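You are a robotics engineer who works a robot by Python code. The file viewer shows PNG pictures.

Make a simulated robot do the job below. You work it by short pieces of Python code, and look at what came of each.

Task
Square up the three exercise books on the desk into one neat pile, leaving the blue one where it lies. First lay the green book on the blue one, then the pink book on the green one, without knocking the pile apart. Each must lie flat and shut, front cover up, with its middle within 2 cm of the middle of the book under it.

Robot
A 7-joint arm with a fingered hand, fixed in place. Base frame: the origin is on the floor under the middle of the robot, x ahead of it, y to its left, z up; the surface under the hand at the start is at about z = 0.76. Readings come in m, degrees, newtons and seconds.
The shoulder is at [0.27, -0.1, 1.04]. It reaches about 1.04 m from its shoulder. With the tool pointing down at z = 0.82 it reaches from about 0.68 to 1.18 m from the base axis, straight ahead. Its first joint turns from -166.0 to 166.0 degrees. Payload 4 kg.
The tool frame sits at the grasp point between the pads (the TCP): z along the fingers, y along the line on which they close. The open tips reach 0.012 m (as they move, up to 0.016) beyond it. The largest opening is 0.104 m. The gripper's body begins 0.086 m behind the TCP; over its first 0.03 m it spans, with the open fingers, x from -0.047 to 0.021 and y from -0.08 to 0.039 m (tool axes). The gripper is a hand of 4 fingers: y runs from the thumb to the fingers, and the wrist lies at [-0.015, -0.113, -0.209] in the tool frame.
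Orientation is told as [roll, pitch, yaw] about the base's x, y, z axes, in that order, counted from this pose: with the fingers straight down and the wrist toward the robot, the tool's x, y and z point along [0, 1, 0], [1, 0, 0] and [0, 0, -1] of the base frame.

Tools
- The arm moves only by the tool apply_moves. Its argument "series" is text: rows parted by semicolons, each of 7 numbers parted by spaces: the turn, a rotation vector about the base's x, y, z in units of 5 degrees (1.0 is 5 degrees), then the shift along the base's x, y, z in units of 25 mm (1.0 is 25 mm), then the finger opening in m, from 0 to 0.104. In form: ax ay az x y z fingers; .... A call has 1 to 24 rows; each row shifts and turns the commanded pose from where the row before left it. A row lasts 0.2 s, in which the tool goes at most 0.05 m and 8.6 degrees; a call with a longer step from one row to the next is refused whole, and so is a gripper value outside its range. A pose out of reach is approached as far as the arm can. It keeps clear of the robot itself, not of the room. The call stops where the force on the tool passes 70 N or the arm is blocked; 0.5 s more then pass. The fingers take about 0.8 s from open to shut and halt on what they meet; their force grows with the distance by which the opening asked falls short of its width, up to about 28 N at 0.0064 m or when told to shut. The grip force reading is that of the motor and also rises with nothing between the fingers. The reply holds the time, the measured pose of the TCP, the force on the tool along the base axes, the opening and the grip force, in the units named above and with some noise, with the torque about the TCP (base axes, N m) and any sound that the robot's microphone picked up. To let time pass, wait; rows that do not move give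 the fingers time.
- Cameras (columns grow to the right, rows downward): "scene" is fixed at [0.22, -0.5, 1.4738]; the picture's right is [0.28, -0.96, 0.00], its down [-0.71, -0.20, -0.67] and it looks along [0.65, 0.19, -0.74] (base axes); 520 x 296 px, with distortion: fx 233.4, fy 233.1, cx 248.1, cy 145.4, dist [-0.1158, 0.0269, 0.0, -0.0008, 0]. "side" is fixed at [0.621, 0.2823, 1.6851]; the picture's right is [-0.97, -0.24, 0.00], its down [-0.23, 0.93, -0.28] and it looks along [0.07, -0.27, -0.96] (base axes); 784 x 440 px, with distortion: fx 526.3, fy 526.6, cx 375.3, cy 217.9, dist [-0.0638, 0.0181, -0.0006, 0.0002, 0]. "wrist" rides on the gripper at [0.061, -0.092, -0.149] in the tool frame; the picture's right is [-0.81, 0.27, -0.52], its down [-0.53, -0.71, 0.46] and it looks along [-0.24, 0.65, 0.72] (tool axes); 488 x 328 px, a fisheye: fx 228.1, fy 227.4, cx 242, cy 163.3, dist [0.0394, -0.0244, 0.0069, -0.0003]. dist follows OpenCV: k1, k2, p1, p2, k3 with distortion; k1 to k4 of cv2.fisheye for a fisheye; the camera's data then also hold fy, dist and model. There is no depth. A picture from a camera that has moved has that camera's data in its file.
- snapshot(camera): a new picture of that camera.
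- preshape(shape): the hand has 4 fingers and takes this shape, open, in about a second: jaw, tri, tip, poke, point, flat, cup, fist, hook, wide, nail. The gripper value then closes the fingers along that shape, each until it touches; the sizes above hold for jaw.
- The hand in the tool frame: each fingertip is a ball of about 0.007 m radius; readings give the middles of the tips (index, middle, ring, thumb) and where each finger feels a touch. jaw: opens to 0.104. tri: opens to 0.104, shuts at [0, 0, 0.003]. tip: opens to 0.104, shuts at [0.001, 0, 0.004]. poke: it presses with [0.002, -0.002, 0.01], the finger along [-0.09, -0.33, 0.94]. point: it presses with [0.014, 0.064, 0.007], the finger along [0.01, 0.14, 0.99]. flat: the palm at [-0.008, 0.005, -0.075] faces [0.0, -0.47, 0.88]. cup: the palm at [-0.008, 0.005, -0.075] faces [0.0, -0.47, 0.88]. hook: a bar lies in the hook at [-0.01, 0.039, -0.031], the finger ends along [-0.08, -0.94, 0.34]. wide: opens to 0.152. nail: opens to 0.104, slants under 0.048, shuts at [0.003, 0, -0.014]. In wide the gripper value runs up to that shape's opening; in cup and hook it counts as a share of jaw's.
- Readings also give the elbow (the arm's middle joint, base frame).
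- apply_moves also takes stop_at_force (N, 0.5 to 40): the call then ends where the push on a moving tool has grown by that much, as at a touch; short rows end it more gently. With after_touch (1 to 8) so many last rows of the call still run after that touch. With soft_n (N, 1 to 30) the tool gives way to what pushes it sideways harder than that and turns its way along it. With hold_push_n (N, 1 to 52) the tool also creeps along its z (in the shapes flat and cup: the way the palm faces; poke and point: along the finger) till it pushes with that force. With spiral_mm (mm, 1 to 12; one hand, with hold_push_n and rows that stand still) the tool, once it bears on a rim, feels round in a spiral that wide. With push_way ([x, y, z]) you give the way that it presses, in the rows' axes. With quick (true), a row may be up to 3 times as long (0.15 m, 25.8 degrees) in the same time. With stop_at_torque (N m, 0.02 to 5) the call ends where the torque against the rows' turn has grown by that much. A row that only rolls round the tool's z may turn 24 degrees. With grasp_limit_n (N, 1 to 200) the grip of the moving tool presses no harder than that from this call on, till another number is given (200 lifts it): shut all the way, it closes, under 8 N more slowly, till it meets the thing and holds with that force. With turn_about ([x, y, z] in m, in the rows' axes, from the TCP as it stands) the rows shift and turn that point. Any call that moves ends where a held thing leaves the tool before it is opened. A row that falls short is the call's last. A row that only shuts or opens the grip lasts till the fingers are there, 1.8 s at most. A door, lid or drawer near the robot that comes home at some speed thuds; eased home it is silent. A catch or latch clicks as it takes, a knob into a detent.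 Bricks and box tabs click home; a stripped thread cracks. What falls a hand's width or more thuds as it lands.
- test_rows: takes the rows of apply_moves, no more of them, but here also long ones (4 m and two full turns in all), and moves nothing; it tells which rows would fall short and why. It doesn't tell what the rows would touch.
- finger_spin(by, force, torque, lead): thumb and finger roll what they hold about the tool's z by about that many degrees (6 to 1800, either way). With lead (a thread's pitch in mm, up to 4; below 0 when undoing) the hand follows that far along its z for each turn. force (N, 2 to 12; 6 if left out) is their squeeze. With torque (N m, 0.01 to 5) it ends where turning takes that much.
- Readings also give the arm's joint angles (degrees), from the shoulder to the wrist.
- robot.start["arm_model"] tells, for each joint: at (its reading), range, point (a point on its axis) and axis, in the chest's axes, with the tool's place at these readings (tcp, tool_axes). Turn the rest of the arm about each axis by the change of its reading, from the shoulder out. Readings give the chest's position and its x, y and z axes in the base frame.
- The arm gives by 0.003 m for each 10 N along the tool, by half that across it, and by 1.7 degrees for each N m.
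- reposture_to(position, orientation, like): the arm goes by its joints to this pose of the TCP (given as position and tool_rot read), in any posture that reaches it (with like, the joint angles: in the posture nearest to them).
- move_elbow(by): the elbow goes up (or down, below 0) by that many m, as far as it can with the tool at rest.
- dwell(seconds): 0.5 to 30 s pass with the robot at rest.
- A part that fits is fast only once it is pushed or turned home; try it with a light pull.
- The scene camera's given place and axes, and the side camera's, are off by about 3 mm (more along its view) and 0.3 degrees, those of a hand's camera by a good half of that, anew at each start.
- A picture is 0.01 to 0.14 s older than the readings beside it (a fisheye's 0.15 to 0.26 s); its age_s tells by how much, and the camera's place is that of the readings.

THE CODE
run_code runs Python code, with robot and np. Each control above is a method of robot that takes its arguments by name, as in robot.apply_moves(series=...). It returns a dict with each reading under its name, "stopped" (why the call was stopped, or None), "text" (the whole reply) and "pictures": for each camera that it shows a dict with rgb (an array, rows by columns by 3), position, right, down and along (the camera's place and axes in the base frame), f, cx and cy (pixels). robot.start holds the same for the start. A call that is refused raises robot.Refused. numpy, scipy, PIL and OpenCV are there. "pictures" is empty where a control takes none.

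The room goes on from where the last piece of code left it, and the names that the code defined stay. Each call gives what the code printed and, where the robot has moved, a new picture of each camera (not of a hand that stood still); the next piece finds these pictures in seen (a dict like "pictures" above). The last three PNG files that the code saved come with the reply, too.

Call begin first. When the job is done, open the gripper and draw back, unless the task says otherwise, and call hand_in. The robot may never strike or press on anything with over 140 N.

Request:
begin()

```text
The code runs in /workdir/runs/start0.
time_s: 0.0
position: [0.7348, -0.0625, 0.9993]
tool_rot: [0.0, 0.2, 0.0]
wrist_force: [-0.2, -0.4, -0.1]
wrist_torque: [-0.01, -0.01, -0.02]
grip_width: 0.1035
gripper_force: 0.1
shape: jaw
fingertips: [[0.0063, 0.058, 0.0033], [-0.012, 0.0582, 0.0041], [-0.028, 0.0598, 0.0004], [0.0, -0.0589, 0.003]]
joint angles: [-3.3, 3.7, 0.6, 133.8, -23.4, 6.1, 26.4]
elbow: [0.339, -0.0973, 1.4621]
chest position: [0.2723, -0.0006, 1.039]
chest axes: [[1.0, 0.0, -0.0016], [0.0, 1.0, 0.0007], [0.0016, -0.0007, 1.0]]
at 0 s; pictures: scene, wrist, side
```

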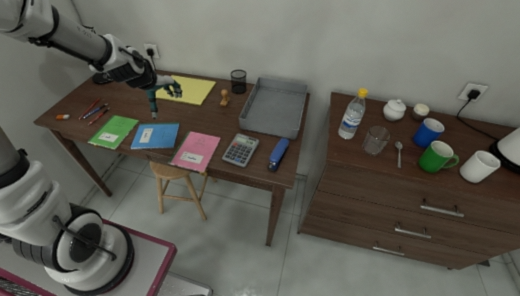

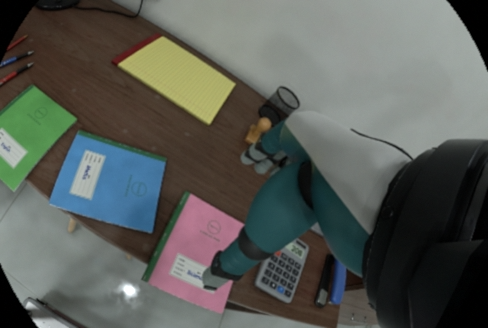

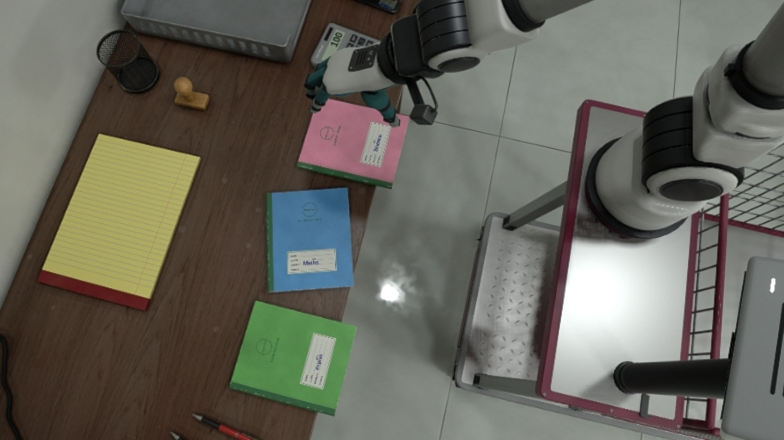

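```python
import numpy as np, cv2, json
from PIL import Image
st=robot.start
for k,v in st.items():
    if k!='pictures': print(k,':',v)
for c,p in st['pictures'].items():
    print(c,{k:(v if k!='rgb' else v.shape) for k,v in p.items()})
def save(img,name,box=None,s=3):
    if box is not None:
        x0,y0,x1,y1=box
        img=img[y0:y1,x0:x1]
    im=cv2.resize(img,None,fx=s,fy=s,interpolation=cv2.INTER_CUBIC)
    Image.fromarray(im).save(name)
P0=st['pictures']
save(P0['side']['rgb'],'a.png',(200,60,460,440),3)
save(P0['scene']['rgb'],'b.png',(30,50,320,230),4)
save(P0['wrist']['rgb'],'c.png',None,2.5)
```

```text
stopped : None
text : time_s: 0.0
position: [0.7348, -0.0625, 0.9993]
tool_rot: [0.0, 0.2, 0.0]
wrist_force: [-0.2, -0.4, -0.1]
wrist_torque: [-0.01, -0.01, -0.02]
grip_width: 0.1035
gripper_force: 0.1
shape: jaw
fingertips: [[0.0063, 0.058, 0.0033], [-0.012, 0.0582, 0.0041], [-0.028, 0.0598, 0.0004], [0.0, -0.0589, 0.003]]
joint angles: [-3.3, 3.7, 0.6, 133.8, -23.4, 6.1, 26.4]
elbow: [0.339, -0.0973, 1.4621]
chest position: [0.2723, -0.0006, 1.039]
chest axes: [[1.0, 0.0, -0.0016], [0.0, 1.0, 0.0007], [0.0016, -0.0007, 1.0]]
time_s : 0.0
position : [0.7348, -0.0625, 0.9993]
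tool_rot : [0.0, 0.2, 0.0]
wrist_force : [-0.2, -0.4, -0.1]
wrist_torque : [-0.01, -0.01, -0.02]
grip_width : 0.1035
gripper_force : 0.1
shape : jaw
fingertips : [[0.0063, 0.058, 0.0033], [-0.012, 0.0582, 0.0041], [-0.028, 0.0598, 0.0004], [0.0, -0.0589, 0.003]]
joint angles : [-3.3, 3.7, 0.6, 133.8, -23.4, 6.1, 26.4]
elbow : [0.339, -0.0973, 1.4621]
chest position : [0.2723, -0.0006, 1.039]
chest axes : [[1.0, 0.0, -0.0016], [0.0, 1.0, 0.0007], [0.0016, -0.0007, 1.0]]
arm_model : {'at': [-3.28, 3.66, 0.64, 133.81, -23.37, 6.05, 26.36], 'range': [[-164.0, 164.0], [-84.0, 118.0], [-147.0, 147.0], [2.0, 147.0], [-164.0, 164.0], [-115.0, 115.0], [-172.0, 172.0]], 'point': [[-0.0014, -0.0993, -0.1428], [-0.0016, -0.0992, 0.0012], [0.0063, -0.0987, 0.1281], [0.0646, -0.0947, 0.4219], [0.1753, -0.0871, 0.3604], [0.348, -0.0753, 0.1722], [0.3902, -0.0753, 0.1164]], 'axis': [[0.0016, -0.0007, -1.0], [-0.0573, 0.9984, -0.0008], [0.0622, 0.0044, 0.9981], [-0.0684, 0.9977, -0.0001], [0.6754, 0.0462, -0.736], [-0.354, 0.8958, -0.2686], [0.6035, -0.0006, -0.7974]], 'slides': [False, False, False, False, False, False, False], 'tcp': [0.4619, -0.0604, -0.0368], 'tool_axes': [[0.0, 1.0, -0.0008], [1.0, 0.0, 0.0021], [0.0021, -0.0008, -1.0]]}
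scene {'position': array([ 0.22  , -0.5   ,  1.4738]), 'right': array([ 0.2775, -0.9607,  0.    ]), 'down': array([-0.709 , -0.2048, -0.6748]), 'along': array([ 0.6483,  0.1873, -0.738 ]), 'f': 233.4, 'cx': 248.1, 'cy': 145.4, 'fy': 233.1, 'dist': array([-0.1158,  0.0269,  0.    , -0.0008,  0.    ]), 'model': 'radial', 'age_s': 0.029, 'rgb': (296, 520, 3)}
wrist {'position': array([6.4460e-01, 4.0000e-04, 1.1486e+00]), 'right': array([ 0.2747, -0.8108,  0.5168]), 'down': array([-0.714 , -0.532 , -0.4552]), 'along': array([ 0.6441, -0.2439, -0.725 ]), 'f': 228.1, 'cx': 242.0, 'cy': 163.3, 'fy': 227.4, 'dist': array([ 0.0394, -0.0244,  0.0069, -0.0003]), 'model': 'fisheye', 'age_s': 0.159, 'rgb': (328, 488, 3)}
side {'position': array([0.621 , 0.2823, 1.6851]), 'right': array([-0.9705, -0.2413,  0.    ]), 'down': array([-0.2315,  0.9311, -0.282 ]), 'along': array([ 0.068 , -0.2737, -0.9594]), 'f': 526.3, 'cx': 375.3, 'cy': 217.9, 'fy': 526.6, 'dist': array([-0.0638,  0.0181, -0.0006,  0.0002,  0.    ]), 'model': 'radial', 'age_s': 0.029, 'rgb': (440, 784, 3)}
at 0 s; pictures: a.png, b.png, c.png
```

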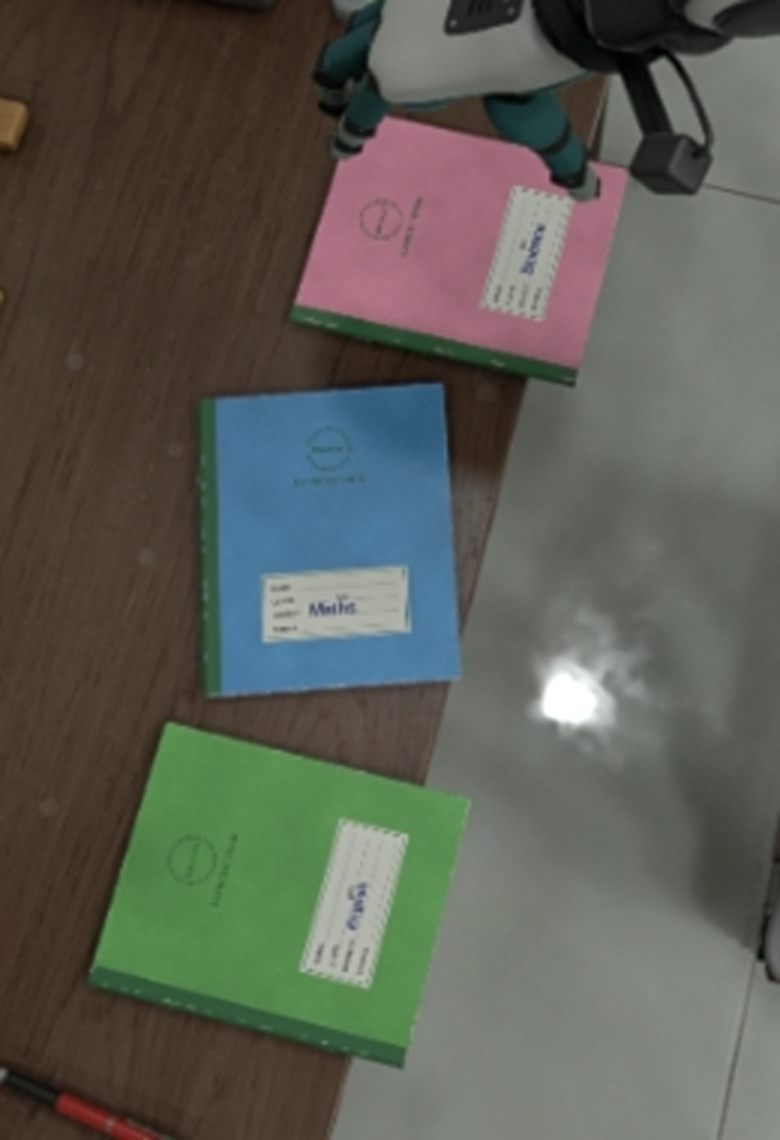

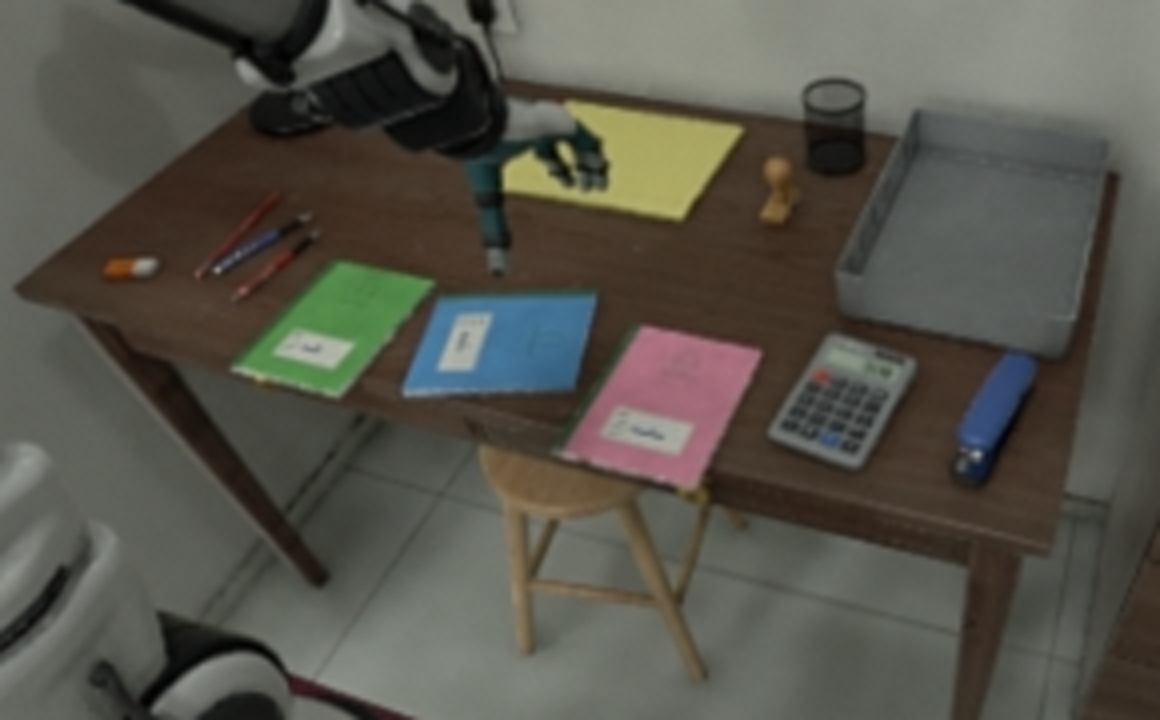

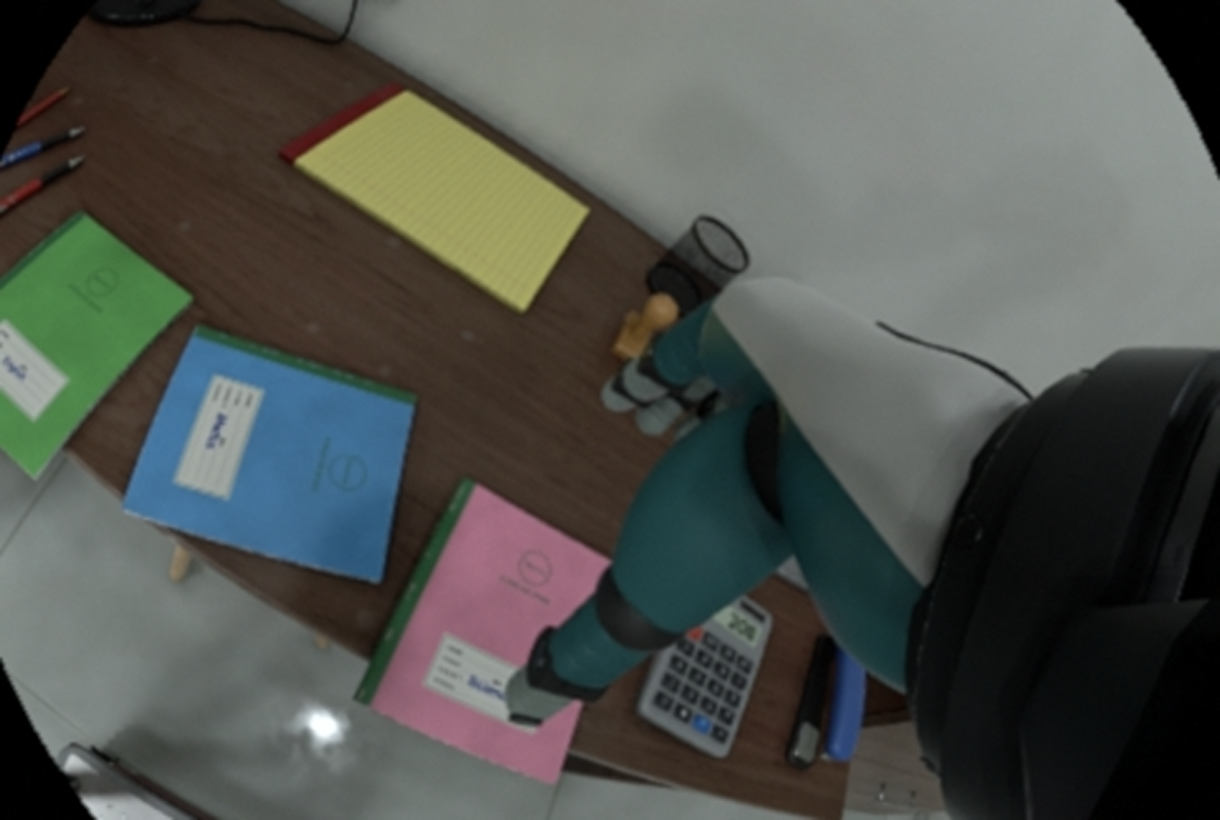

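```python
from scipy.spatial.transform import Rotation as Rot
from scipy.optimize import least_squares
def Kof(p): return np.array([[p['f'],0,p['cx']],[0,p['fy'],p['cy']],[0,0,1.]])
def Rof(p): return np.array([p['right'],p['down'],p['along']],float)
def ray(p,uv):
    uv=np.array(uv,float).reshape(-1,1,2)
    if p['model']=='fisheye': n=cv2.fisheye.undistortPoints(uv,Kof(p),np.array(p['dist'],float))
    else: n=cv2.undistortPointsIter(uv,Kof(p),np.array(p['dist'],float),None,None,(3,100,1e-9))
    n=n.reshape(-1,2); d=np.c_[n,np.ones(len(n))]@Rof(p)
    return d/np.linalg.norm(d,axis=1,keepdims=True)
def onz(p,uv,z):
    d=ray(p,uv); t=(z-p['position'][2])/d[:,2]
    return np.array(p['position'])+d*t[:,None]
def proj(p,X):
    X=np.array(X,float).reshape(-1,3); c=(X-p['position'])@Rof(p).T
    if p['model']=='fisheye':
        r=np.hypot(c[:,0],c[:,1]); th=np.arctan2(r,c[:,2]); k=p['dist']
        td=th*(1+k[0]*th**2+k[1]*th**4+k[2]*th**6+k[3]*th**8)
        return np.c_[p['f']*td*c[:,0]/r+p['cx'],p['fy']*td*c[:,1]/r+p['cy']]
    return cv2.projectPoints(c,np.zeros(3),np.zeros(3),Kof(p),np.array(p['dist'],float))[0].reshape(-1,2)
def tri(obs):
    A=np.zeros((3,3));b=np.zeros(3)
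    for p,uv in obs:
        d=ray(p,uv)[0];M=np.eye(3)-np.outer(d,d);A+=M;b+=M@p['position']
    X=np.linalg.solve(A,b)
    return X,[np.round(proj(p,X)[0]-uv,1) for p,uv in obs]
def un(pt,box,s): return np.array([(pt[0]+.5)/s-.5+box[0],(pt[1]+.5)/s-.5+box[1]])
np.set_printoptions(precision=4,suppress=True)
S=lambda *p:un(p,(200,60),3); C=lambda *p:un(p,(30,50),4); W=lambda *p:un(p,(0,0),2.5)
pts={'blue_spine_top':(S(199,398),C(598,291),W(417,396)),
'blue_spine_bot':(S(205,697),C(440,294),W(197,326)),
'blue_open_bot':(S(461,680),C(403,393),W(123,510)),
'blue_open_top':(S(443,382),C(574,390),W(380,582)),
'green_open_top':(S(168,722),C(436,281),W(193,298)),
'green_open_bot':(S(471,800),C(340,397),W(36,478)),
'green_spine_top':(S(89,982),C(333,261),W(79,211)),
'green_spine_bot':(S(404,1067),C(233,371),None),
'pink_spine_top':(S(291,320),C(634,325),W(464,478)),
'pink_spine_bot':(S(575,385),C(555,455),W(355,699)),
'pink_open_bot':(S(628,170),C(697,487),W(556,783)),
}
for k,(s,c,w) in pts.items():
    obs=[(P0['side'],s),(P0['scene'],c)]+([(P0['wrist'],w)] if w is not None else [])
    X,e=tri(obs); print(k,X,e, onz(P0['side'],s,0.765))
print('edge',onz(P0['side'],[S(330,1138),S(352,1058),S(426,785),S(527,380),S(603,120)],0.76))
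```

```text
blue_spine_top [0.8921 0.0213 0.7648] [array([1.3, 0.6]), array([0.3, 0.1]), array([ 0.4, -1.5])] [[0.8948 0.0208 0.765 ]]
blue_spine_bot [0.8343 0.1962 0.7667] [array([ 1.1, -0.3]), array([0.5, 0.4]), array([-0.5, -2.2])] [[0.8364 0.1969 0.765 ]]
blue_open_bot [0.6926 0.1494 0.7634] [array([ 0.7, -0.5]), array([0.3, 0.2]), array([-0.8, -1.4])] [[0.6935 0.1507 0.765 ]]
blue_open_top [ 0.7487 -0.025   0.7642] [array([1.2, 0.7]), array([ 0.2, -0.1]), array([ 0.6, -0.9])] [[ 0.751  -0.0256  0.765 ]]
green_open_top [0.8518 0.2155 0.7667] [array([ 0.7, -0.4]), array([0.2, 0.5]), array([ 0. , -1.9])] [[0.8532 0.2163 0.765 ]]
green_open_bot [0.67   0.2159 0.7615] [array([ 0.4, -0.1]), array([0.3, 0.1]), array([-0.6, -0.7])] [[0.6704 0.2165 0.765 ]]
green_spine_top [0.8516 0.3667 0.7655] [array([0.8, 0.1]), array([0.4, 0.4]), array([-0.1, -1.5])] [[0.8531 0.3669 0.765 ]]
green_spine_bot [0.6692 0.3678 0.7592] [array([0.5, 0.5]), array([ 0.2, -0.1])] [[0.6699 0.3667 0.765 ]]
pink_spine_top [ 0.8524 -0.0429  0.7639] [array([1. , 0.2]), array([0.1, 0.2]), array([ 0.5, -1.4])] [[ 0.8541 -0.0425  0.765 ]]
pink_spine_bot [ 0.6701 -0.0447  0.7589] [array([0.8, 0.6]), array([ 0.2, -0.2]), array([ 0.4, -0.3])] [[ 0.6713 -0.0434  0.765 ]]
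pink_open_bot [ 0.6712 -0.1958  0.7617] [array([0.6, 0.4]), array([-0.1,  0.1]), array([ 0.7, -0.7])] [[ 0.6723 -0.1948  0.765 ]]
edge [[ 0.7     0.4132  0.76  ]
 [ 0.6994  0.3697  0.76  ]
 [ 0.6981  0.2141  0.76  ]
 [ 0.7013 -0.0412  0.76  ]
 [ 0.6966 -0.2289  0.76  ]]
at 0 s; pictures: none, as the robot has not moved
```

```python
AM=st['arm_model']; CH=np.array(st['chest position']); CA=np.array(st['chest axes']).T
R0=np.array([[0,1,0],[1,0,0],[0,0,-1.]]).T
def R_of(rpy): return Rot.from_euler('xyz',rpy,degrees=True).as_matrix()@R0
def rpy_of(R): return Rot.from_matrix(R@R0.T).as_euler('xyz',degrees=True)
def fk(q,full=False):
    T=np.eye(4); pts=[]
    for i in range(7):
        a=np.array(AM['axis'][i]);a/=np.linalg.norm(a);p=np.array(AM['point'][i])
        pts.append(CH+CA@(T[:3,:3]@p+T[:3,3]))
        R=Rot.from_rotvec(a*np.radians(q[i]-AM['at'][i])).as_matrix()
        M=np.eye(4);M[:3,:3]=R;M[:3,3]=p-R@p;T=T@M
    pos=CH+CA@(T[:3,:3]@np.array(AM['tcp'])+T[:3,3]); R=CA@T[:3,:3]@np.array(AM['tool_axes']).T
    return (pos,R,np.array(pts)) if full else (pos,R)
lo,hi=np.array(AM['range']).T
def ik(pos,R,q0,w=0.0003):
    def f(q):
        p,Rq=fk(q); return np.r_[(p-pos)*10,Rot.from_matrix(Rq@R.T).as_rotvec(),w*(q-q0)*0.1]
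    r=least_squares(f,np.clip(q0,lo+1,hi-1),bounds=(lo,hi))
    return r.x,np.linalg.norm(r.fun[:6])
def Rside(yaw,pitch=0,roll=0):
    # thumb on top, fingers beneath; pitch>0 points the fingers down
    B=np.array([[0,-1,0],[0,0,-1],[1,0,0.]]).T
    return Rot.from_euler('ZYX',[yaw,pitch,roll],degrees=True).as_matrix()@B
print(fk(st['joint angles']))
for name,pos,R in [('green',[0.683,0.235,0.762],Rside(35)),('place',[0.68,0.125,0.77],Rside(-37)),('pink',[0.683,-0.178,0.762],Rside(35))]:
    for q0 in ([0,20,0,130,0,0,170],[0,20,0,130,0,0,-170],[0,20,0,130,90,30,90],[0,20,0,130,-90,30,-90],[0,20,0,130,-90,-30,-90],[0,20,0,130,90,-30,90],[0,20,0,130,160,30,0],[0,20,0,130,-160,30,0]):
        q,e=ik(np.array(pos),R,np.array(q0,float)); print(name,np.round(q),round(e,3),fk(q,True)[2][3])
print('cart',onz(P0['side'],[(583,100),(538,397)],0.69),onz(P0['side'],[(583,100),(538,397)],0.75))
print('knobs',onz(P0['scene'],[C(695,495),C(262,381)],0.70),onz(P0['scene'],[C(695,495),C(262,381)],0.72))
```

```text
(array([ 0.7341, -0.0612,  1.0011]), array([[ 0.0008,  1.    , -0.0008],
       [ 1.    , -0.0008, -0.0004],
       [-0.0004, -0.0008, -1.    ]]))
green [-32.  56.  13. 138.  10. -68. 170.] 0.0 [0.5832 0.1052 1.2444]
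green [ -50.   55.   -6.  138.    7.  -65. -172.] 0.0 [0.5115 0.1823 1.2496]
green [-115.  118.  -74.  138.  164.   73.  119.] 0.031 [0.1479 0.2506 0.8314]
green [ -66.   59.  -22.  138.    4.  -64. -155.] 0.0 [0.437  0.2437 1.2292]
green [ -65.   58.  -21.  138.    4.  -64. -156.] 0.0 [0.4431 0.2393 1.2317]
green [ -8.  66.  37. 138.  13. -73. 143.] 0.0 [ 0.6641 -0.0219  1.1834]
green [-115.  118.  -74.  138.  164.   73.  119.] 0.031 [0.1479 0.2506 0.8314]
green [   0.   73.   47.  138. -164.   75.  -49.] 0.028 [ 0.684  -0.0743  1.1396]
place [-65.  55. -11. 121. 101. -45. 172.] 0.0 [0.4362 0.2315 1.2505]
place [ -73.   57.  -20.  125.   90.  -38. -172.] 0.134 [0.3931 0.2543 1.2426]
place [-65.  55. -11. 121. 101. -45. 172.] 0.0 [0.4362 0.2315 1.2505]
place [-47.  55.  10. 121. -88.  61.  -6.] 0.0 [0.5185 0.1748 1.2513]
place [-64.  55. -11. 121. -79.  45.  -8.] 0.0 [0.437  0.231  1.2506]
place [-65.  55. -11. 121. 101. -45. 172.] 0.0 [0.4362 0.2315 1.2505]
place [-97.  72. -49. 121. 164. -15. 122.] 0.0 [0.2539 0.3125 1.1457]
place [-39.  57.  19. 121. -91.  68.  -6.] 0.0 [0.5533 0.1467 1.242 ]
pink [ 42.  56.   3. 142. -62. -57. 159.] 0.0 [ 0.5508 -0.3461  1.2458]
pink [ -10.   77.  -48.  142.  -55. -107. -172.] 0.0 [ 0.6883 -0.0543  1.1103]
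pink [ 21.  58. -18. 142. 117.  74. -11.] 0.0 [ 0.6218 -0.2453  1.2323]
pink [ -10.   77.  -48.  142.  -55. -107. -172.] 0.0 [ 0.6883 -0.0543  1.1103]
pink [ -10.   77.  -48.  142.  -55. -107. -172.] 0.0 [ 0.6883 -0.0543  1.1103]
pink [ 34.  56.  -5. 142. 117.  64. -17.] 0.0 [ 0.5801 -0.3089  1.245 ]
pink [ 32.  56.  -7. 142. 117.  65. -16.] 0.0 [ 0.5861 -0.3005  1.2442]
pink [  94.   85.   54.  142. -164.   19. -124.] 0.0 [ 0.2706 -0.5255  1.0529]
cart [[ 0.324  -0.3633  0.69  ]
 [ 0.3236  0.2557  0.69  ]] [[ 0.3419 -0.3244  0.75  ]
 [ 0.3415  0.2573  0.75  ]]
knobs [[ 0.7009 -0.1717  0.7   ]
 [ 0.7024  0.3917  0.7   ]] [[ 0.6885 -0.1802  0.72  ]
 [ 0.69    0.3686  0.72  ]]
at 0 s; pictures: none, as the robot has not moved
```

```python
def ikq3(pos,R,q0,q3):
    def f(q):
        p,Rq=fk(q); return np.r_[(p-pos)*10,Rot.from_matrix(Rq@R.T).as_rotvec(),(q[2]-q3)*0.02]
    r=least_squares(f,np.array(q0,float)); return r.x,np.linalg.norm(r.fun)
for name,pos,yaws,q0 in [('place',[0.68,0.125,0.775],(-25,-37,-50),[-60,55,0,121,95,-55,172]),('green',[0.683,0.235,0.762],(20,35,45),[-40,55,0,138,10,-65,172]),('pink',[0.683,-0.178,0.762],(30,45),[40,55,0,142,-60,-57,160])]:
  for yaw in yaws:
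    for pit in (-8,0,12):
        print(name,yaw,pit,*[np.round(ikq3(np.array(pos),Rside(yaw,pit),q0,q3)[0]).astype(int) for q3 in (-25,0,25)])
```

```text
place -25 -8 [-80  62 -25 126  87 -39 187] [-57  57   0 126  80 -62 184] [-34  62  25 126  73 -83 179]
place -25 0 [-78  57 -25 128  85 -32 185] [-55  53   0 128  80 -53 181] [-33  57  25 128  74 -73 176]
place -25 12 [-73  50 -25 129  84 -22 179] [-51  47   0 129  81 -40 174] [-29  50  25 129  77 -58 169]
place -37 -8 [-79  62 -25 119 110 -40 170] [-57  58   0 119  96 -61 176] [-35  62  25 119  85 -83 177]
place -37 0 [-77  58 -25 121 111 -34 166] [-55  54   0 121  96 -53 173] [-34  58  25 121  87 -74 174]
place -37 12 [-73  52 -25 123 116 -24 156] [-52  48   0 123  99 -42 166] [-30  52  25 123  90 -60 168]
place -50 -8 [-76  63 -25 110 130 -46 157] [-56  59   0 110 111 -64 169] [-35  63  25 110  97 -84 174]
place -50 0 [-74  59 -25 113 132 -40 152] [-54  55   0 113 112 -57 166] [-34  59  25 113  99 -75 172]
place -50 12 [-71  53 -25 116 139 -31 142] [-51  50   0 116 115 -46 160] [-30  53  25 116 102 -63 167]
green 20 -8 [-79  65 -25 134  29 -60 212] [-54  60   0 134  31 -72 188] [-29  65  25 134  28 -85 166]
green 20 0 [-77  59 -25 135  22 -51 210] [-53  55   0 135  30 -61 186] [-29  59  25 135  32 -73 164]
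green 20 12 [-73  52 -25 133  12 -35 211] [-50  48   0 133  30 -42 181] [-28  52  25 133  38 -54 159]
green 35 -8 [-71  66 -25 138   9 -74 210] [-45  60   0 137   9 -79 183] [-19  66  25 137   6 -82 157]
green 35 0 [-69  60 -25 138   3 -63 208] [-44  55   0 138   8 -66 182] [-20  60  25 138  12 -70 157]
green 35 12 [-67  52 -25 136  -7 -45 209] [-44  48   0 136   8 -45 181] [-20  52  25 136  20 -50 155]
green 45 -8 [-64  66 -25 138  -4 -82 204] [-38  60   0 138  -7 -79 178] [-11  66  25 138  -7 -76 151]
green 45 0 [-63  60 -25 138 -10 -70 203] [-38  55   0 138  -6 -66 178] [-13  60  25 138  -1 -65 152]
green 45 12 [-62  52 -25 137 -19 -50 206] [-38  48   0 137  -6 -46 179] [-15  52  25 137   8 -46 151]
pink 30 -8 [ 12  67 -25 142 -56 -95 171] [ 40  62   0 142 -60 -71 156] [ 67  67  25 142 -57 -47 139]
pink 30 0 [ 11  61 -25 144 -56 -84 173] [ 37  56   0 144 -56 -63 159] [ 63  61  25 144 -48 -43 139]
pink 30 12 [  8  53 -25 145 -55 -66 179] [ 32  48   0 145 -50 -49 164] [ 57  53  25 145 -36 -34 140]
pink 45 -8 [ 17  65 -25 135 -74 -87 170] [ 43  60   0 135 -80 -63 164] [ 68  65  25 135 -85 -38 159]
pink 45 0 [ 16  59 -25 137 -73 -77 172] [ 40  55   0 137 -77 -55 166] [ 65  59  25 137 -78 -32 158]
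pink 45 12 [ 12  52 -25 139 -73 -62 177] [ 36  48   0 139 -73 -43 170] [ 59  52  25 139 -67 -23 157]
at 0 s; pictures: none, as the robot has not moved
```

```python
cur={'r':st}
def upd(r,show=True):
    cur['r']=r
    if show: print('t',r['time_s'],'pos',r['position'],'rot',r['tool_rot'],'F',r['wrist_force'],'T',r['wrist_torque'],'w',r['grip_width'],'gf',r['gripper_force'],'q',r['joint angles'],'stopped',r['stopped'])
    return r
def pose(): r=cur['r']; return np.array(r['position'],float),R_of(r['tool_rot'])
G={'g':0.104}
def mkrows(p0,Ra,p1,Rb,g,step=0.025,ang=6,n=None):
    rv=Rot.from_matrix(Rb@Ra.T).as_rotvec(degrees=True); d=np.array(p1,float)-p0
    if n is None: n=int(max(1,np.ceil(np.linalg.norm(d)/step),np.ceil(np.linalg.norm(rv)/ang)))
    return [list(rv/5/n)+list(d/0.025/n)+[g]]*n
def ser(rows): return '; '.join(' '.join('%.5f'%v for v in r) for r in rows)
def go(p=None,R=None,g=None,step=0.025,ang=6,hold=0,show=True,**kw):
    p0,Ra=pose()
    if g is not None: G['g']=g
    rows=mkrows(p0,Ra,p0 if p is None else p,Ra if R is None else R,G['g'],step,ang)+[[0]*6+[G['g']]]*hold
    for i in range(0,len(rows),24):
        r=upd(robot.apply_moves(series=ser(rows[i:i+24]),**kw),show)
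        if r['stopped']: break
    return r
def rel(d,n=1,g=None,rv=(0,0,0),hold=0,show=True,**kw):
    if g is not None: G['g']=g
    rows=[list(np.array(rv)/5/n)+list(np.array(d)/0.025/n)+[G['g']]]*n+[[0]*6+[G['g']]]*hold
    return upd(robot.apply_moves(series=ser(rows),**kw),show)
def snap(c):
    r=robot.snapshot(camera=c); return r['pictures'][c]
r=upd(robot.preshape(shape='poke')); print(r['text'])
go([0.90,-0.07,0.80],R0)
go([0.90,-0.07,0.783],R0)
r=rel([0,0,-0.024],24,stop_at_force=2); print(r['text'])
r=upd(robot.dwell(seconds=0.5))
go([0.90,-0.07,0.82],R0)
```

```text
t 1.6 pos [0.7345, -0.0626, 0.9989] rot [0.1, 0.2, 0.0] F [0.2, -0.1, -0.4] T [0.0, 0.0, 0.0] w 0.0001 gf 0.1 q [-3.2, 3.7, 0.7, 133.9, -23.2, 6.0, 26.2] stopped None
time_s: 1.6
position: [0.7345, -0.0626, 0.9989]
tool_rot: [0.1, 0.2, 0.0]
wrist_force: [0.2, -0.1, -0.4]
wrist_torque: [0.0, 0.0, 0.0]
grip_width: 0.0001
gripper_force: 0.1
shape: poke
fingertips: [[0.0018, 0.0076, 0.0048], [-0.009, -0.0026, -0.0409], [-0.0247, -0.0073, -0.0508], [0.0119, 0.0012, -0.0385]]
joint angles: [-3.2, 3.7, 0.7, 133.9, -23.2, 6.0, 26.2]
elbow: [0.339, -0.0973, 1.4621]
chest position: [0.2723, -0.0006, 1.039]
chest axes: [[1.0, 0.0, -0.0016], [0.0, 1.0, 0.0007], [0.0016, -0.0007, 1.0]]
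t 4.9 pos [0.8996, -0.0701, 0.8019] rot [-0.2, -0.2, 0.1] F [0.1, -0.1, -0.4] T [-0.04, -0.01, 0.01] w 0.0001 gf 0.0 q [-13.4, 42.3, -14.7, 112.3, -29.0, -12.8, 36.1] stopped None
t 5.6 pos [0.8988, -0.0697, 0.7833] rot [0.3, 0.0, -0.1] F [-0.1, 0.0, -0.7] T [-0.02, -0.01, 0.01] w 0.0001 gf 0.1 q [-13.3, 44.6, -14.8, 111.9, -28.2, -14.7, 35.9] stopped None
t 8.8 pos [0.8989, -0.0687, 0.772] rot [0.3, 0.0, -0.1] F [0.4, -0.2, 1.4] T [0.01, 0.01, 0.02] w 0.0001 gf 0.1 q [-13.8, 46.1, -15.4, 111.6, -27.3, -15.8, 35.6] stopped stopped in row 14: the force on the tool changed by as much as was asked; the commanded pose now lies on the row's line, as far along as the tool got
time_s: 8.8
position: [0.8989, -0.0687, 0.772]
tool_rot: [0.3, 0.0, -0.1]
wrist_force: [0.4, -0.2, 1.4]
wrist_torque: [0.01, 0.01, 0.02]
grip_width: 0.0001
gripper_force: 0.1
shape: poke
fingertips: [[0.0019, 0.0021, 0.0041], [-0.0089, -0.0042, -0.0471], [-0.025, -0.0072, -0.0551], [0.006, -0.0028, -0.0412]]
touch: [[0.0046, 0.0046, 0.0116], -, -, -]
joint angles: [-13.8, 46.1, -15.4, 111.6, -27.3, -15.8, 35.6]
elbow: [0.5938, -0.0294, 1.3057]
joints allow a turn about the tool's z of: [200.0, -30.0]
chest position: [0.2727, -0.0004, 1.0389]
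chest axes: [[1.0, 0.0, -0.0019], [0.0, 1.0, 0.0006], [0.0019, -0.0006, 1.0]]
stopped in row 14: the force on the tool changed by as much as was asked; the commanded pose now lies on the row's line, as far along as the tool got
t 9.3 pos [0.8989, -0.0687, 0.7718] rot [0.3, 0.0, -0.1] F [-0.1, -0.4, -0.7] T [-0.01, 0.04, -0.02] w 0.0001 gf 0.0 q [-13.8, 46.1, -15.4, 111.6, -27.3, -15.8, 35.6] stopped None
t 10.2 pos [0.9005, -0.0708, 0.8205] rot [-0.2, -0.1, 0.0] F [0.0, 0.0, -0.3] T [-0.01, 0.0, -0.02] w 0.0001 gf 0.0 q [-11.4, 40.1, -12.4, 112.1, -29.8, -10.2, 35.6] stopped None
at 10 s; pictures: scene, wrist, side
```

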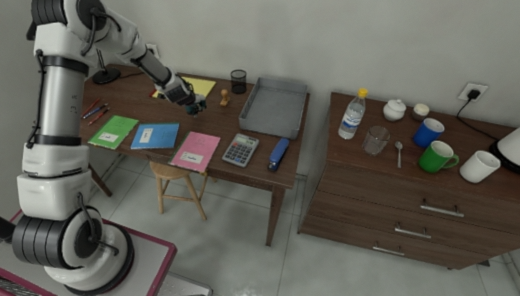

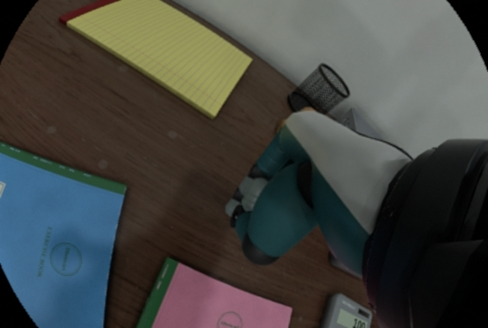

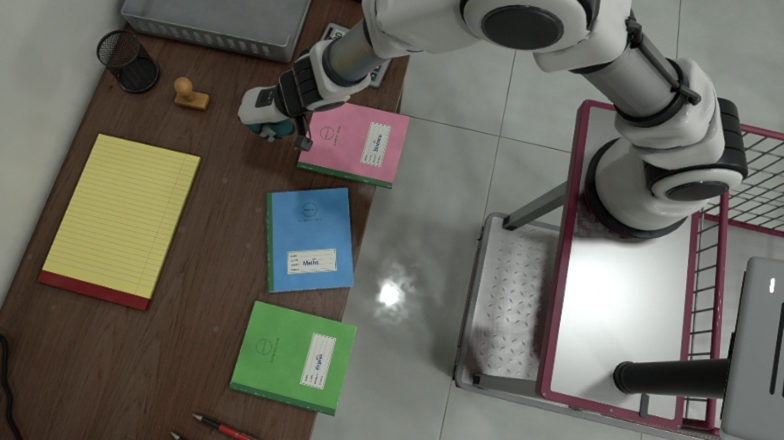

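```python
PW={}
for nm,xy in [('pink',(0.77,-0.12)),('green',(0.76,0.29))]:
    go([xy[0],xy[1],0.83],R0,show=False)
    go([xy[0],xy[1],0.785],R0)
    r=rel([0,0,-0.016],20,stop_at_force=1.5); print(r['fingertips'],r.get('touch'))
    go([xy[0],xy[1],0.83],R0,show=False)
go([0.72,0.22,0.83],R0)
PW['g']=snap('wrist'); save(PW['g']['rgb'],'a.png',None,3)
```

```text
t 12.9 pos [0.7694, -0.1207, 0.7853] rot [0.1, 0.5, -0.1] F [-0.3, -0.6, 0.3] T [-0.04, 0.0, 0.02] w 0.0001 gf 0.0 q [-12.9, 37.9, -20.9, 133.7, -26.0, -29.8, 27.6] stopped None
t 15.9 pos [0.7705, -0.1211, 0.7763] rot [0.1, 0.5, -0.1] F [0.8, 0.4, 0.6] T [0.03, 0.02, -0.01] w 0.0001 gf 0.1 q [-12.9, 39.3, -20.9, 133.5, -25.3, -31.0, 27.3] stopped stopped in row 13: the force on the tool changed by as much as was asked; the commanded pose now lies on the row's line, as far along as the tool got
[[0.0022, 0.0006, 0.0037], [-0.0089, -0.0042, -0.0471], [-0.025, -0.0072, -0.0551], [0.006, -0.0028, -0.0412]] [[0.0044, 0.004, 0.01], None, None, None]
t 22.7 pos [0.7599, 0.2885, 0.7855] rot [-0.1, -0.1, 0.0] F [0.5, -0.3, 0.0] T [0.02, -0.01, 0.01] w 0.0001 gf 0.0 q [-49.7, 44.6, -6.1, 109.1, 88.3, -21.7, -47.1] stopped None
t 25.9 pos [0.7603, 0.2904, 0.7767] rot [0.0, -0.1, 0.0] F [0.7, 0.2, 0.2] T [0.01, 0.01, -0.01] w 0.0001 gf 0.0 q [-49.8, 45.6, -6.2, 108.8, 86.4, -21.7, -44.9] stopped stopped in row 14: the force on the tool changed by as much as was asked; the commanded pose now lies on the row's line, as far along as the tool got
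[[0.0021, -0.0005, 0.0028], [-0.0089, -0.0042, -0.0471], [-0.025, -0.0072, -0.0551], [0.006, -0.0028, -0.0412]] [[0.0049, 0.0041, 0.0115], None, None, None]
t 29.0 pos [0.7201, 0.2203, 0.8296] rot [-0.2, 0.3, 0.1] F [0.2, 0.1, -0.3] T [0.04, -0.02, 0.01] w 0.0001 gf 0.1 q [-47.6, 33.9, -6.5, 123.0, 76.9, -21.1, -38.2] stopped None
at 29 s; pictures: scene, wrist, side, a.png
```

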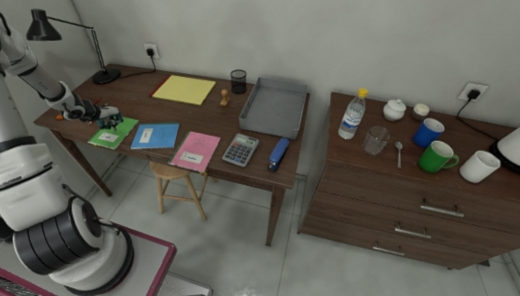

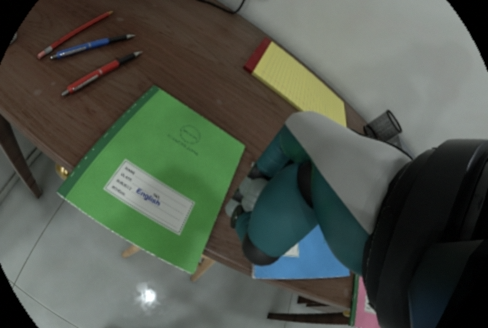

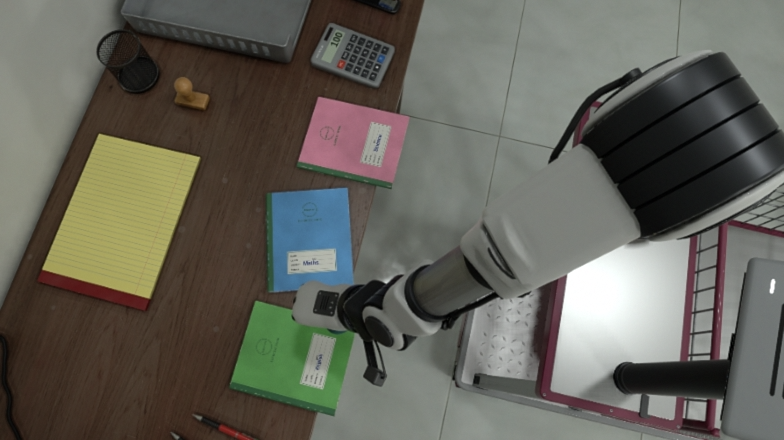

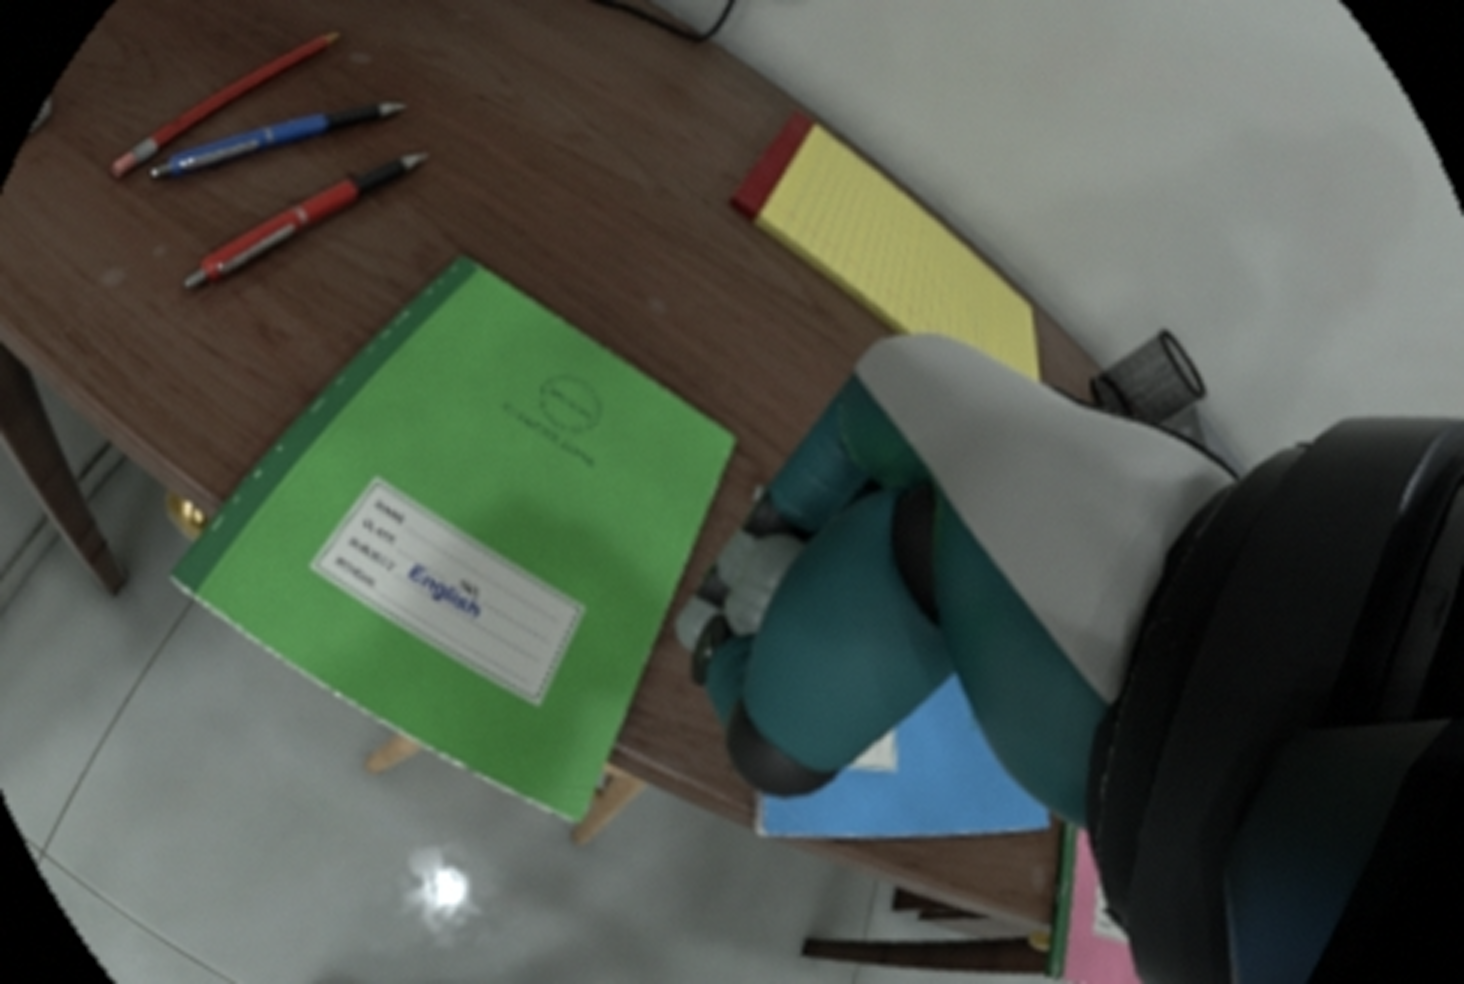

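```python
U3=lambda *p:un(p,(0,0),3)
print('green',onz(PW['g'],[U3(466,256),U3(737,438),U3(584,820),U3(171,577)],0.7655))
print('blue',onz(PW['g'],[U3(759,830),U3(1049,824)],0.7655))
print('edge',onz(PW['g'],[U3(3,322),U3(215,502),U3(615,746),U3(755,808),U3(1050,918)],0.7604))
print('edge lower',onz(PW['g'],[U3(3,340),U3(205,513),U3(610,760),U3(755,826),U3(1050,933)],0.74))
print('knob',tri([(PW['g'],U3(187,513)),(P0['scene'],C(262,381))]),tri([(PW['g'],U3(1040,941)),(P0['scene'],C(695,495))]))
go([0.72,0.26,0.98],R0)
r=upd(robot.preshape(shape='tri')); print(r['fingertips'])
q,e=ik(np.array([0.72,0.28,0.98]),Rside(15,10),np.array([-50,30,0,130,-120,40,0.])); print(q,e)
r=upd(robot.reposture_to(position=[0.72,0.28,0.98],orientation=[float(v) for v in rpy_of(Rside(15,10))],like=[float(v) for v in q])); print(r['text'])
```

```text
green [[0.8479 0.3626 0.7655]
 [0.8471 0.2155 0.7655]
 [0.6686 0.2153 0.7655]
 [0.6672 0.3634 0.7655]]
blue [[ 0.6901  0.1531  0.7655]
 [ 0.7465 -0.0198  0.7655]]
edge [[ 0.6967  0.4919  0.7604]
 [ 0.6969  0.3693  0.7604]
 [ 0.6975  0.2132  0.7604]
 [ 0.6989  0.1542  0.7604]
 [ 0.6989 -0.0368  0.7604]]
edge lower [[ 0.6975  0.5035  0.74  ]
 [ 0.6977  0.3777  0.74  ]
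 [ 0.6981  0.2065  0.74  ]
 [ 0.6983  0.1399  0.74  ]
 [ 0.6968 -0.0685  0.74  ]]
knob (array([0.7081, 0.4042, 0.6894]), [array([ 0.6, -0.3]), array([-0.2,  0.1])]) (array([ 0.7126, -0.1602,  0.6725]), [array([ 1.3, -1.8]), array([-0.5,  1. ])])
t 30.8 pos [0.7199, 0.2606, 0.9804] rot [0.1, -0.1, 0.0] F [0.7, 0.3, 0.4] T [0.04, 0.03, 0.0] w 0.0001 gf 0.0 q [-44.1, 20.1, 2.3, 114.2, 121.3, -31.5, -86.1] stopped None
t 31.7 pos [0.72, 0.2604, 0.9799] rot [0.1, -0.2, 0.0] F [0.3, -0.1, 0.4] T [-0.03, 0.01, 0.0] w 0.0946 gf 0.0 q [-44.0, 20.2, 2.3, 114.3, 121.2, -31.4, -86.1] stopped None
[[0.0067, 0.0551, 0.0044], [-0.0097, 0.0502, 0.0044], [-0.025, -0.0072, -0.0551], [0.0008, -0.0564, 0.0024]]
[-50.5965  21.7953   2.2523 124.5673 -96.3488  25.4854 -54.0516] 1.5085387873008531e-05
t 37.0 pos [0.7205, 0.2798, 0.9804] rot [0.9, 80.0, -163.9] F [-0.2, -0.6, -0.1] T [0.02, 0.03, -0.03] w 0.1038 gf 0.0 q [-51.2, 21.6, 1.5, 124.6, -96.1, 25.3, -54.5] stopped None
time_s: 37.0
position: [0.7205, 0.2798, 0.9804]
tool_rot: [0.9, 80.0, -163.9]
wrist_force: [-0.2, -0.6, -0.1]
wrist_torque: [0.02, 0.03, -0.03]
grip_width: 0.1038
gripper_force: 0.0
shape: tri
fingertips: [[0.009, 0.0597, 0.0028], [-0.0089, 0.0592, 0.0046], [-0.025, -0.0072, -0.0551], [-0.0003, -0.0599, 0.0028]]
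joint angles: [-51.2, 21.6, 1.5, 124.6, -96.1, 25.3, -54.5]
elbow: [0.3896, 0.0503, 1.4189]
chest position: [0.2719, 0.0001, 1.0388]
chest axes: [[1.0, 0.0, -0.0016], [0.0, 1.0, -0.0001], [0.0016, 0.0001, 1.0]]
at 37 s; pictures: scene, wrist, side
```

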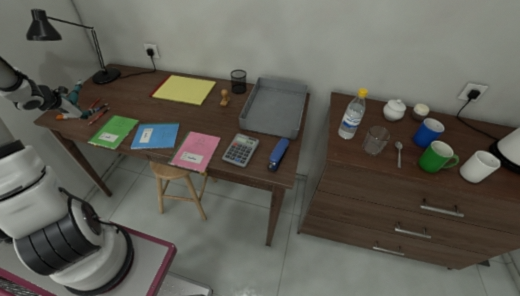

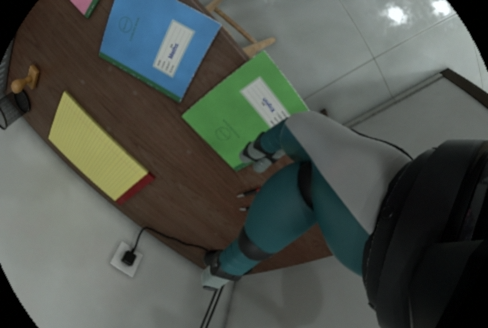

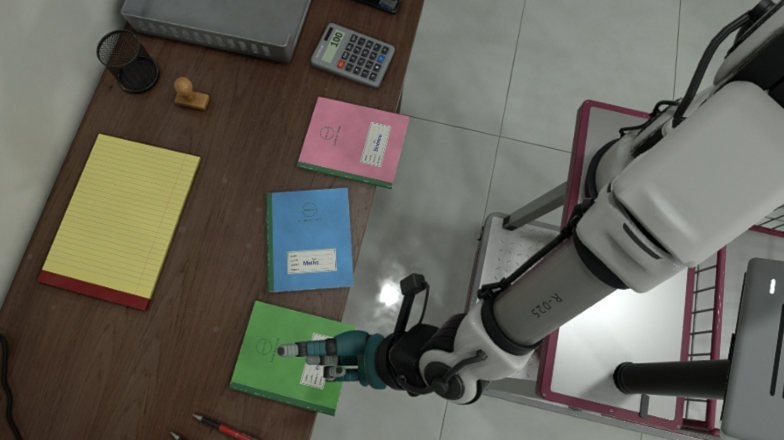

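```python
for g in (0.04,0.02,0.005,0.0,0.04):
    r=rel([0,0,0],1,g=g,hold=3,show=False); print(g,r['grip_width'],r['gripper_force'],r['fingertips'])
def test(wps,step=0.05,ang=10):
    p,R=pose(); rows=[]
    for p1,R1 in wps:
        rows+=mkrows(p,R,p1,R1,G['g'],step,ang); p,R=np.array(p1,float),R1; print(len(rows),end=' ')
    try: t=robot.test_rows(series=ser(rows)); print(t['text'])
    except robot.Refused as e: print('refused',e)
test([([0.64,0.235,0.90],Rside(20)),([0.64,0.225,0.763],Rside(20)),([0.683,0.234,0.763],Rside(20)),([0.683,0.234,0.83],Rside(20,-5)),([0.675,0.13,0.83],Rside(-52,-5)),([0.675,0.13,0.768],Rside(-52,0))],0.07,14)
```

```text
0.04 0.0384 0.0 [[0.0091, 0.0269, 0.0037], [-0.0091, 0.0278, 0.0034], [-0.0254, -0.0078, -0.0554], [0.0001, -0.0282, 0.0032]]
0.02 0.018 0.1 [[0.008, 0.0175, 0.0037], [-0.009, 0.0167, 0.0031], [-0.0254, -0.0078, -0.0554], [0.0, -0.0162, 0.0031]]
0.005 0.0025 0.0 [[0.0089, 0.0091, 0.0043], [-0.009, 0.0094, 0.0045], [-0.0254, -0.0078, -0.0554], [0.0005, -0.009, 0.0025]]
0.0 0.0 27.8 [[0.0106, 0.0041, 0.0039], [-0.0089, 0.0004, 0.0007], [-0.0252, -0.0072, -0.0622], [0.0005, 0.0036, 0.0006]]
0.04 0.0399 0.0 [[0.0086, 0.0265, 0.0038], [-0.0084, 0.0273, 0.0042], [-0.0245, -0.0072, -0.0546], [-0.0001, -0.0284, 0.0039]]
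2 4 5 6 12 13 every row is in reach
fingertips at the last pose, as now bent (base frame): [[0.67, 0.122, 0.741], [0.684, 0.133, 0.741], [0.661, 0.189, 0.775], [0.677, 0.128, 0.796]]
at 45 s; pictures: scene, wrist, side
```

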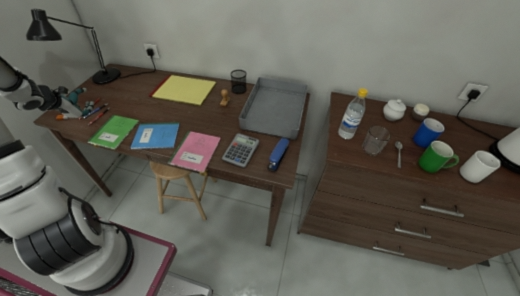

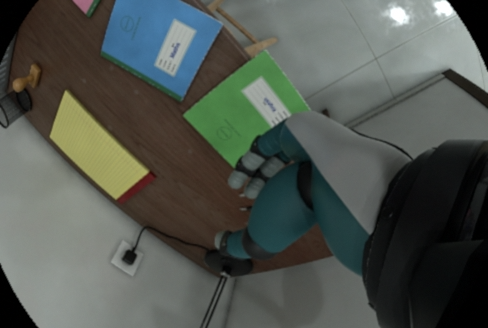

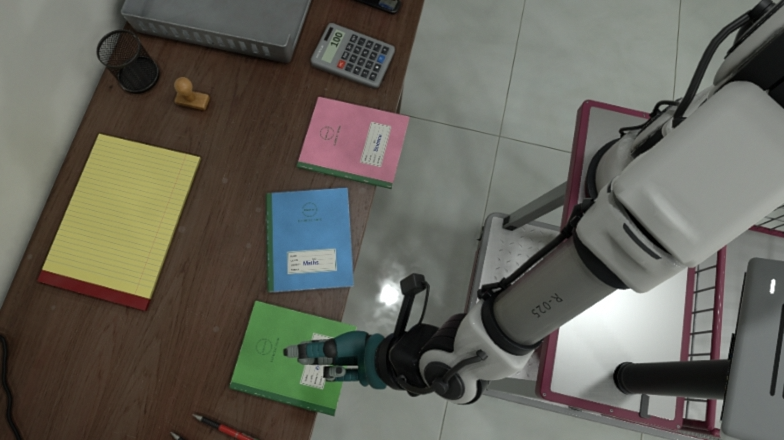

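```python
go([0.64,0.235,0.90],Rside(20),g=0.04)
go([0.64,0.219,0.80],Rside(20))
go([0.64,0.219,0.763],Rside(20),step=0.01,hold=2)
def tips(r=None):
    r=r or cur['r']; return np.array(r['position'])+np.array(r['fingertips'])@R_of(r['tool_rot']).T
print(tips())
w=snap('wrist'); s=snap('side'); c=snap('scene')
def mark(p,X,box,sc,name,col=(255,0,0)):
    img=p['rgb']; 
    if box is None: box=(0,0,img.shape[1],img.shape[0])
    im=cv2.resize(img[box[1]:box[3],box[0]:box[2]],None,fx=sc,fy=sc,interpolation=cv2.INTER_CUBIC)
    for u in proj(p,X):
        cv2.circle(im,(int(round((u[0]-box[0]+.5)*sc-.5)),int(round((u[1]-box[1]+.5)*sc-.5))),3,col,1)
    Image.fromarray(im).save(name)
X=np.r_[tips()[[0,1,3]],[[0.669,0.2155,0.7655],[0.698,0.2155,0.7604]]]
mark(w,X,None,3,'a.png'); mark(s,X,(220,240,460,430),4,'b.png')
```

```text
t 46.9 pos [0.6387, 0.235, 0.8986] rot [-68.5, 89.7, 131.4] F [1.1, -0.3, -0.3] T [0.04, -0.01, 0.03] w 0.0399 gf 0.0 q [-50.3, 30.8, 9.7, 144.3, -136.3, 52.2, -8.7] stopped None
t 48.2 pos [0.6405, 0.2181, 0.8004] rot [158.4, 89.7, -1.5] F [-0.2, -1.0, 0.2] T [0.02, 0.03, 0.0] w 0.0399 gf 0.0 q [-48.5, 49.0, 9.1, 142.9, -145.3, 66.7, 0.8] stopped None
t 49.4 pos [0.641, 0.2197, 0.7641] rot [150.2, 89.8, -9.9] F [0.3, -0.8, -0.8] T [-0.03, 0.0, 0.01] w 0.0399 gf 0.1 q [-48.7, 55.4, 8.8, 140.2, -146.7, 70.0, 2.6] stopped None
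[[0.6476 0.2129 0.7376]
 [0.6422 0.229  0.7368]
 [0.5813 0.2242 0.7711]
 [0.6445 0.2211 0.7925]]
at 49 s; pictures: scene, wrist, side, a.png, b.png
```

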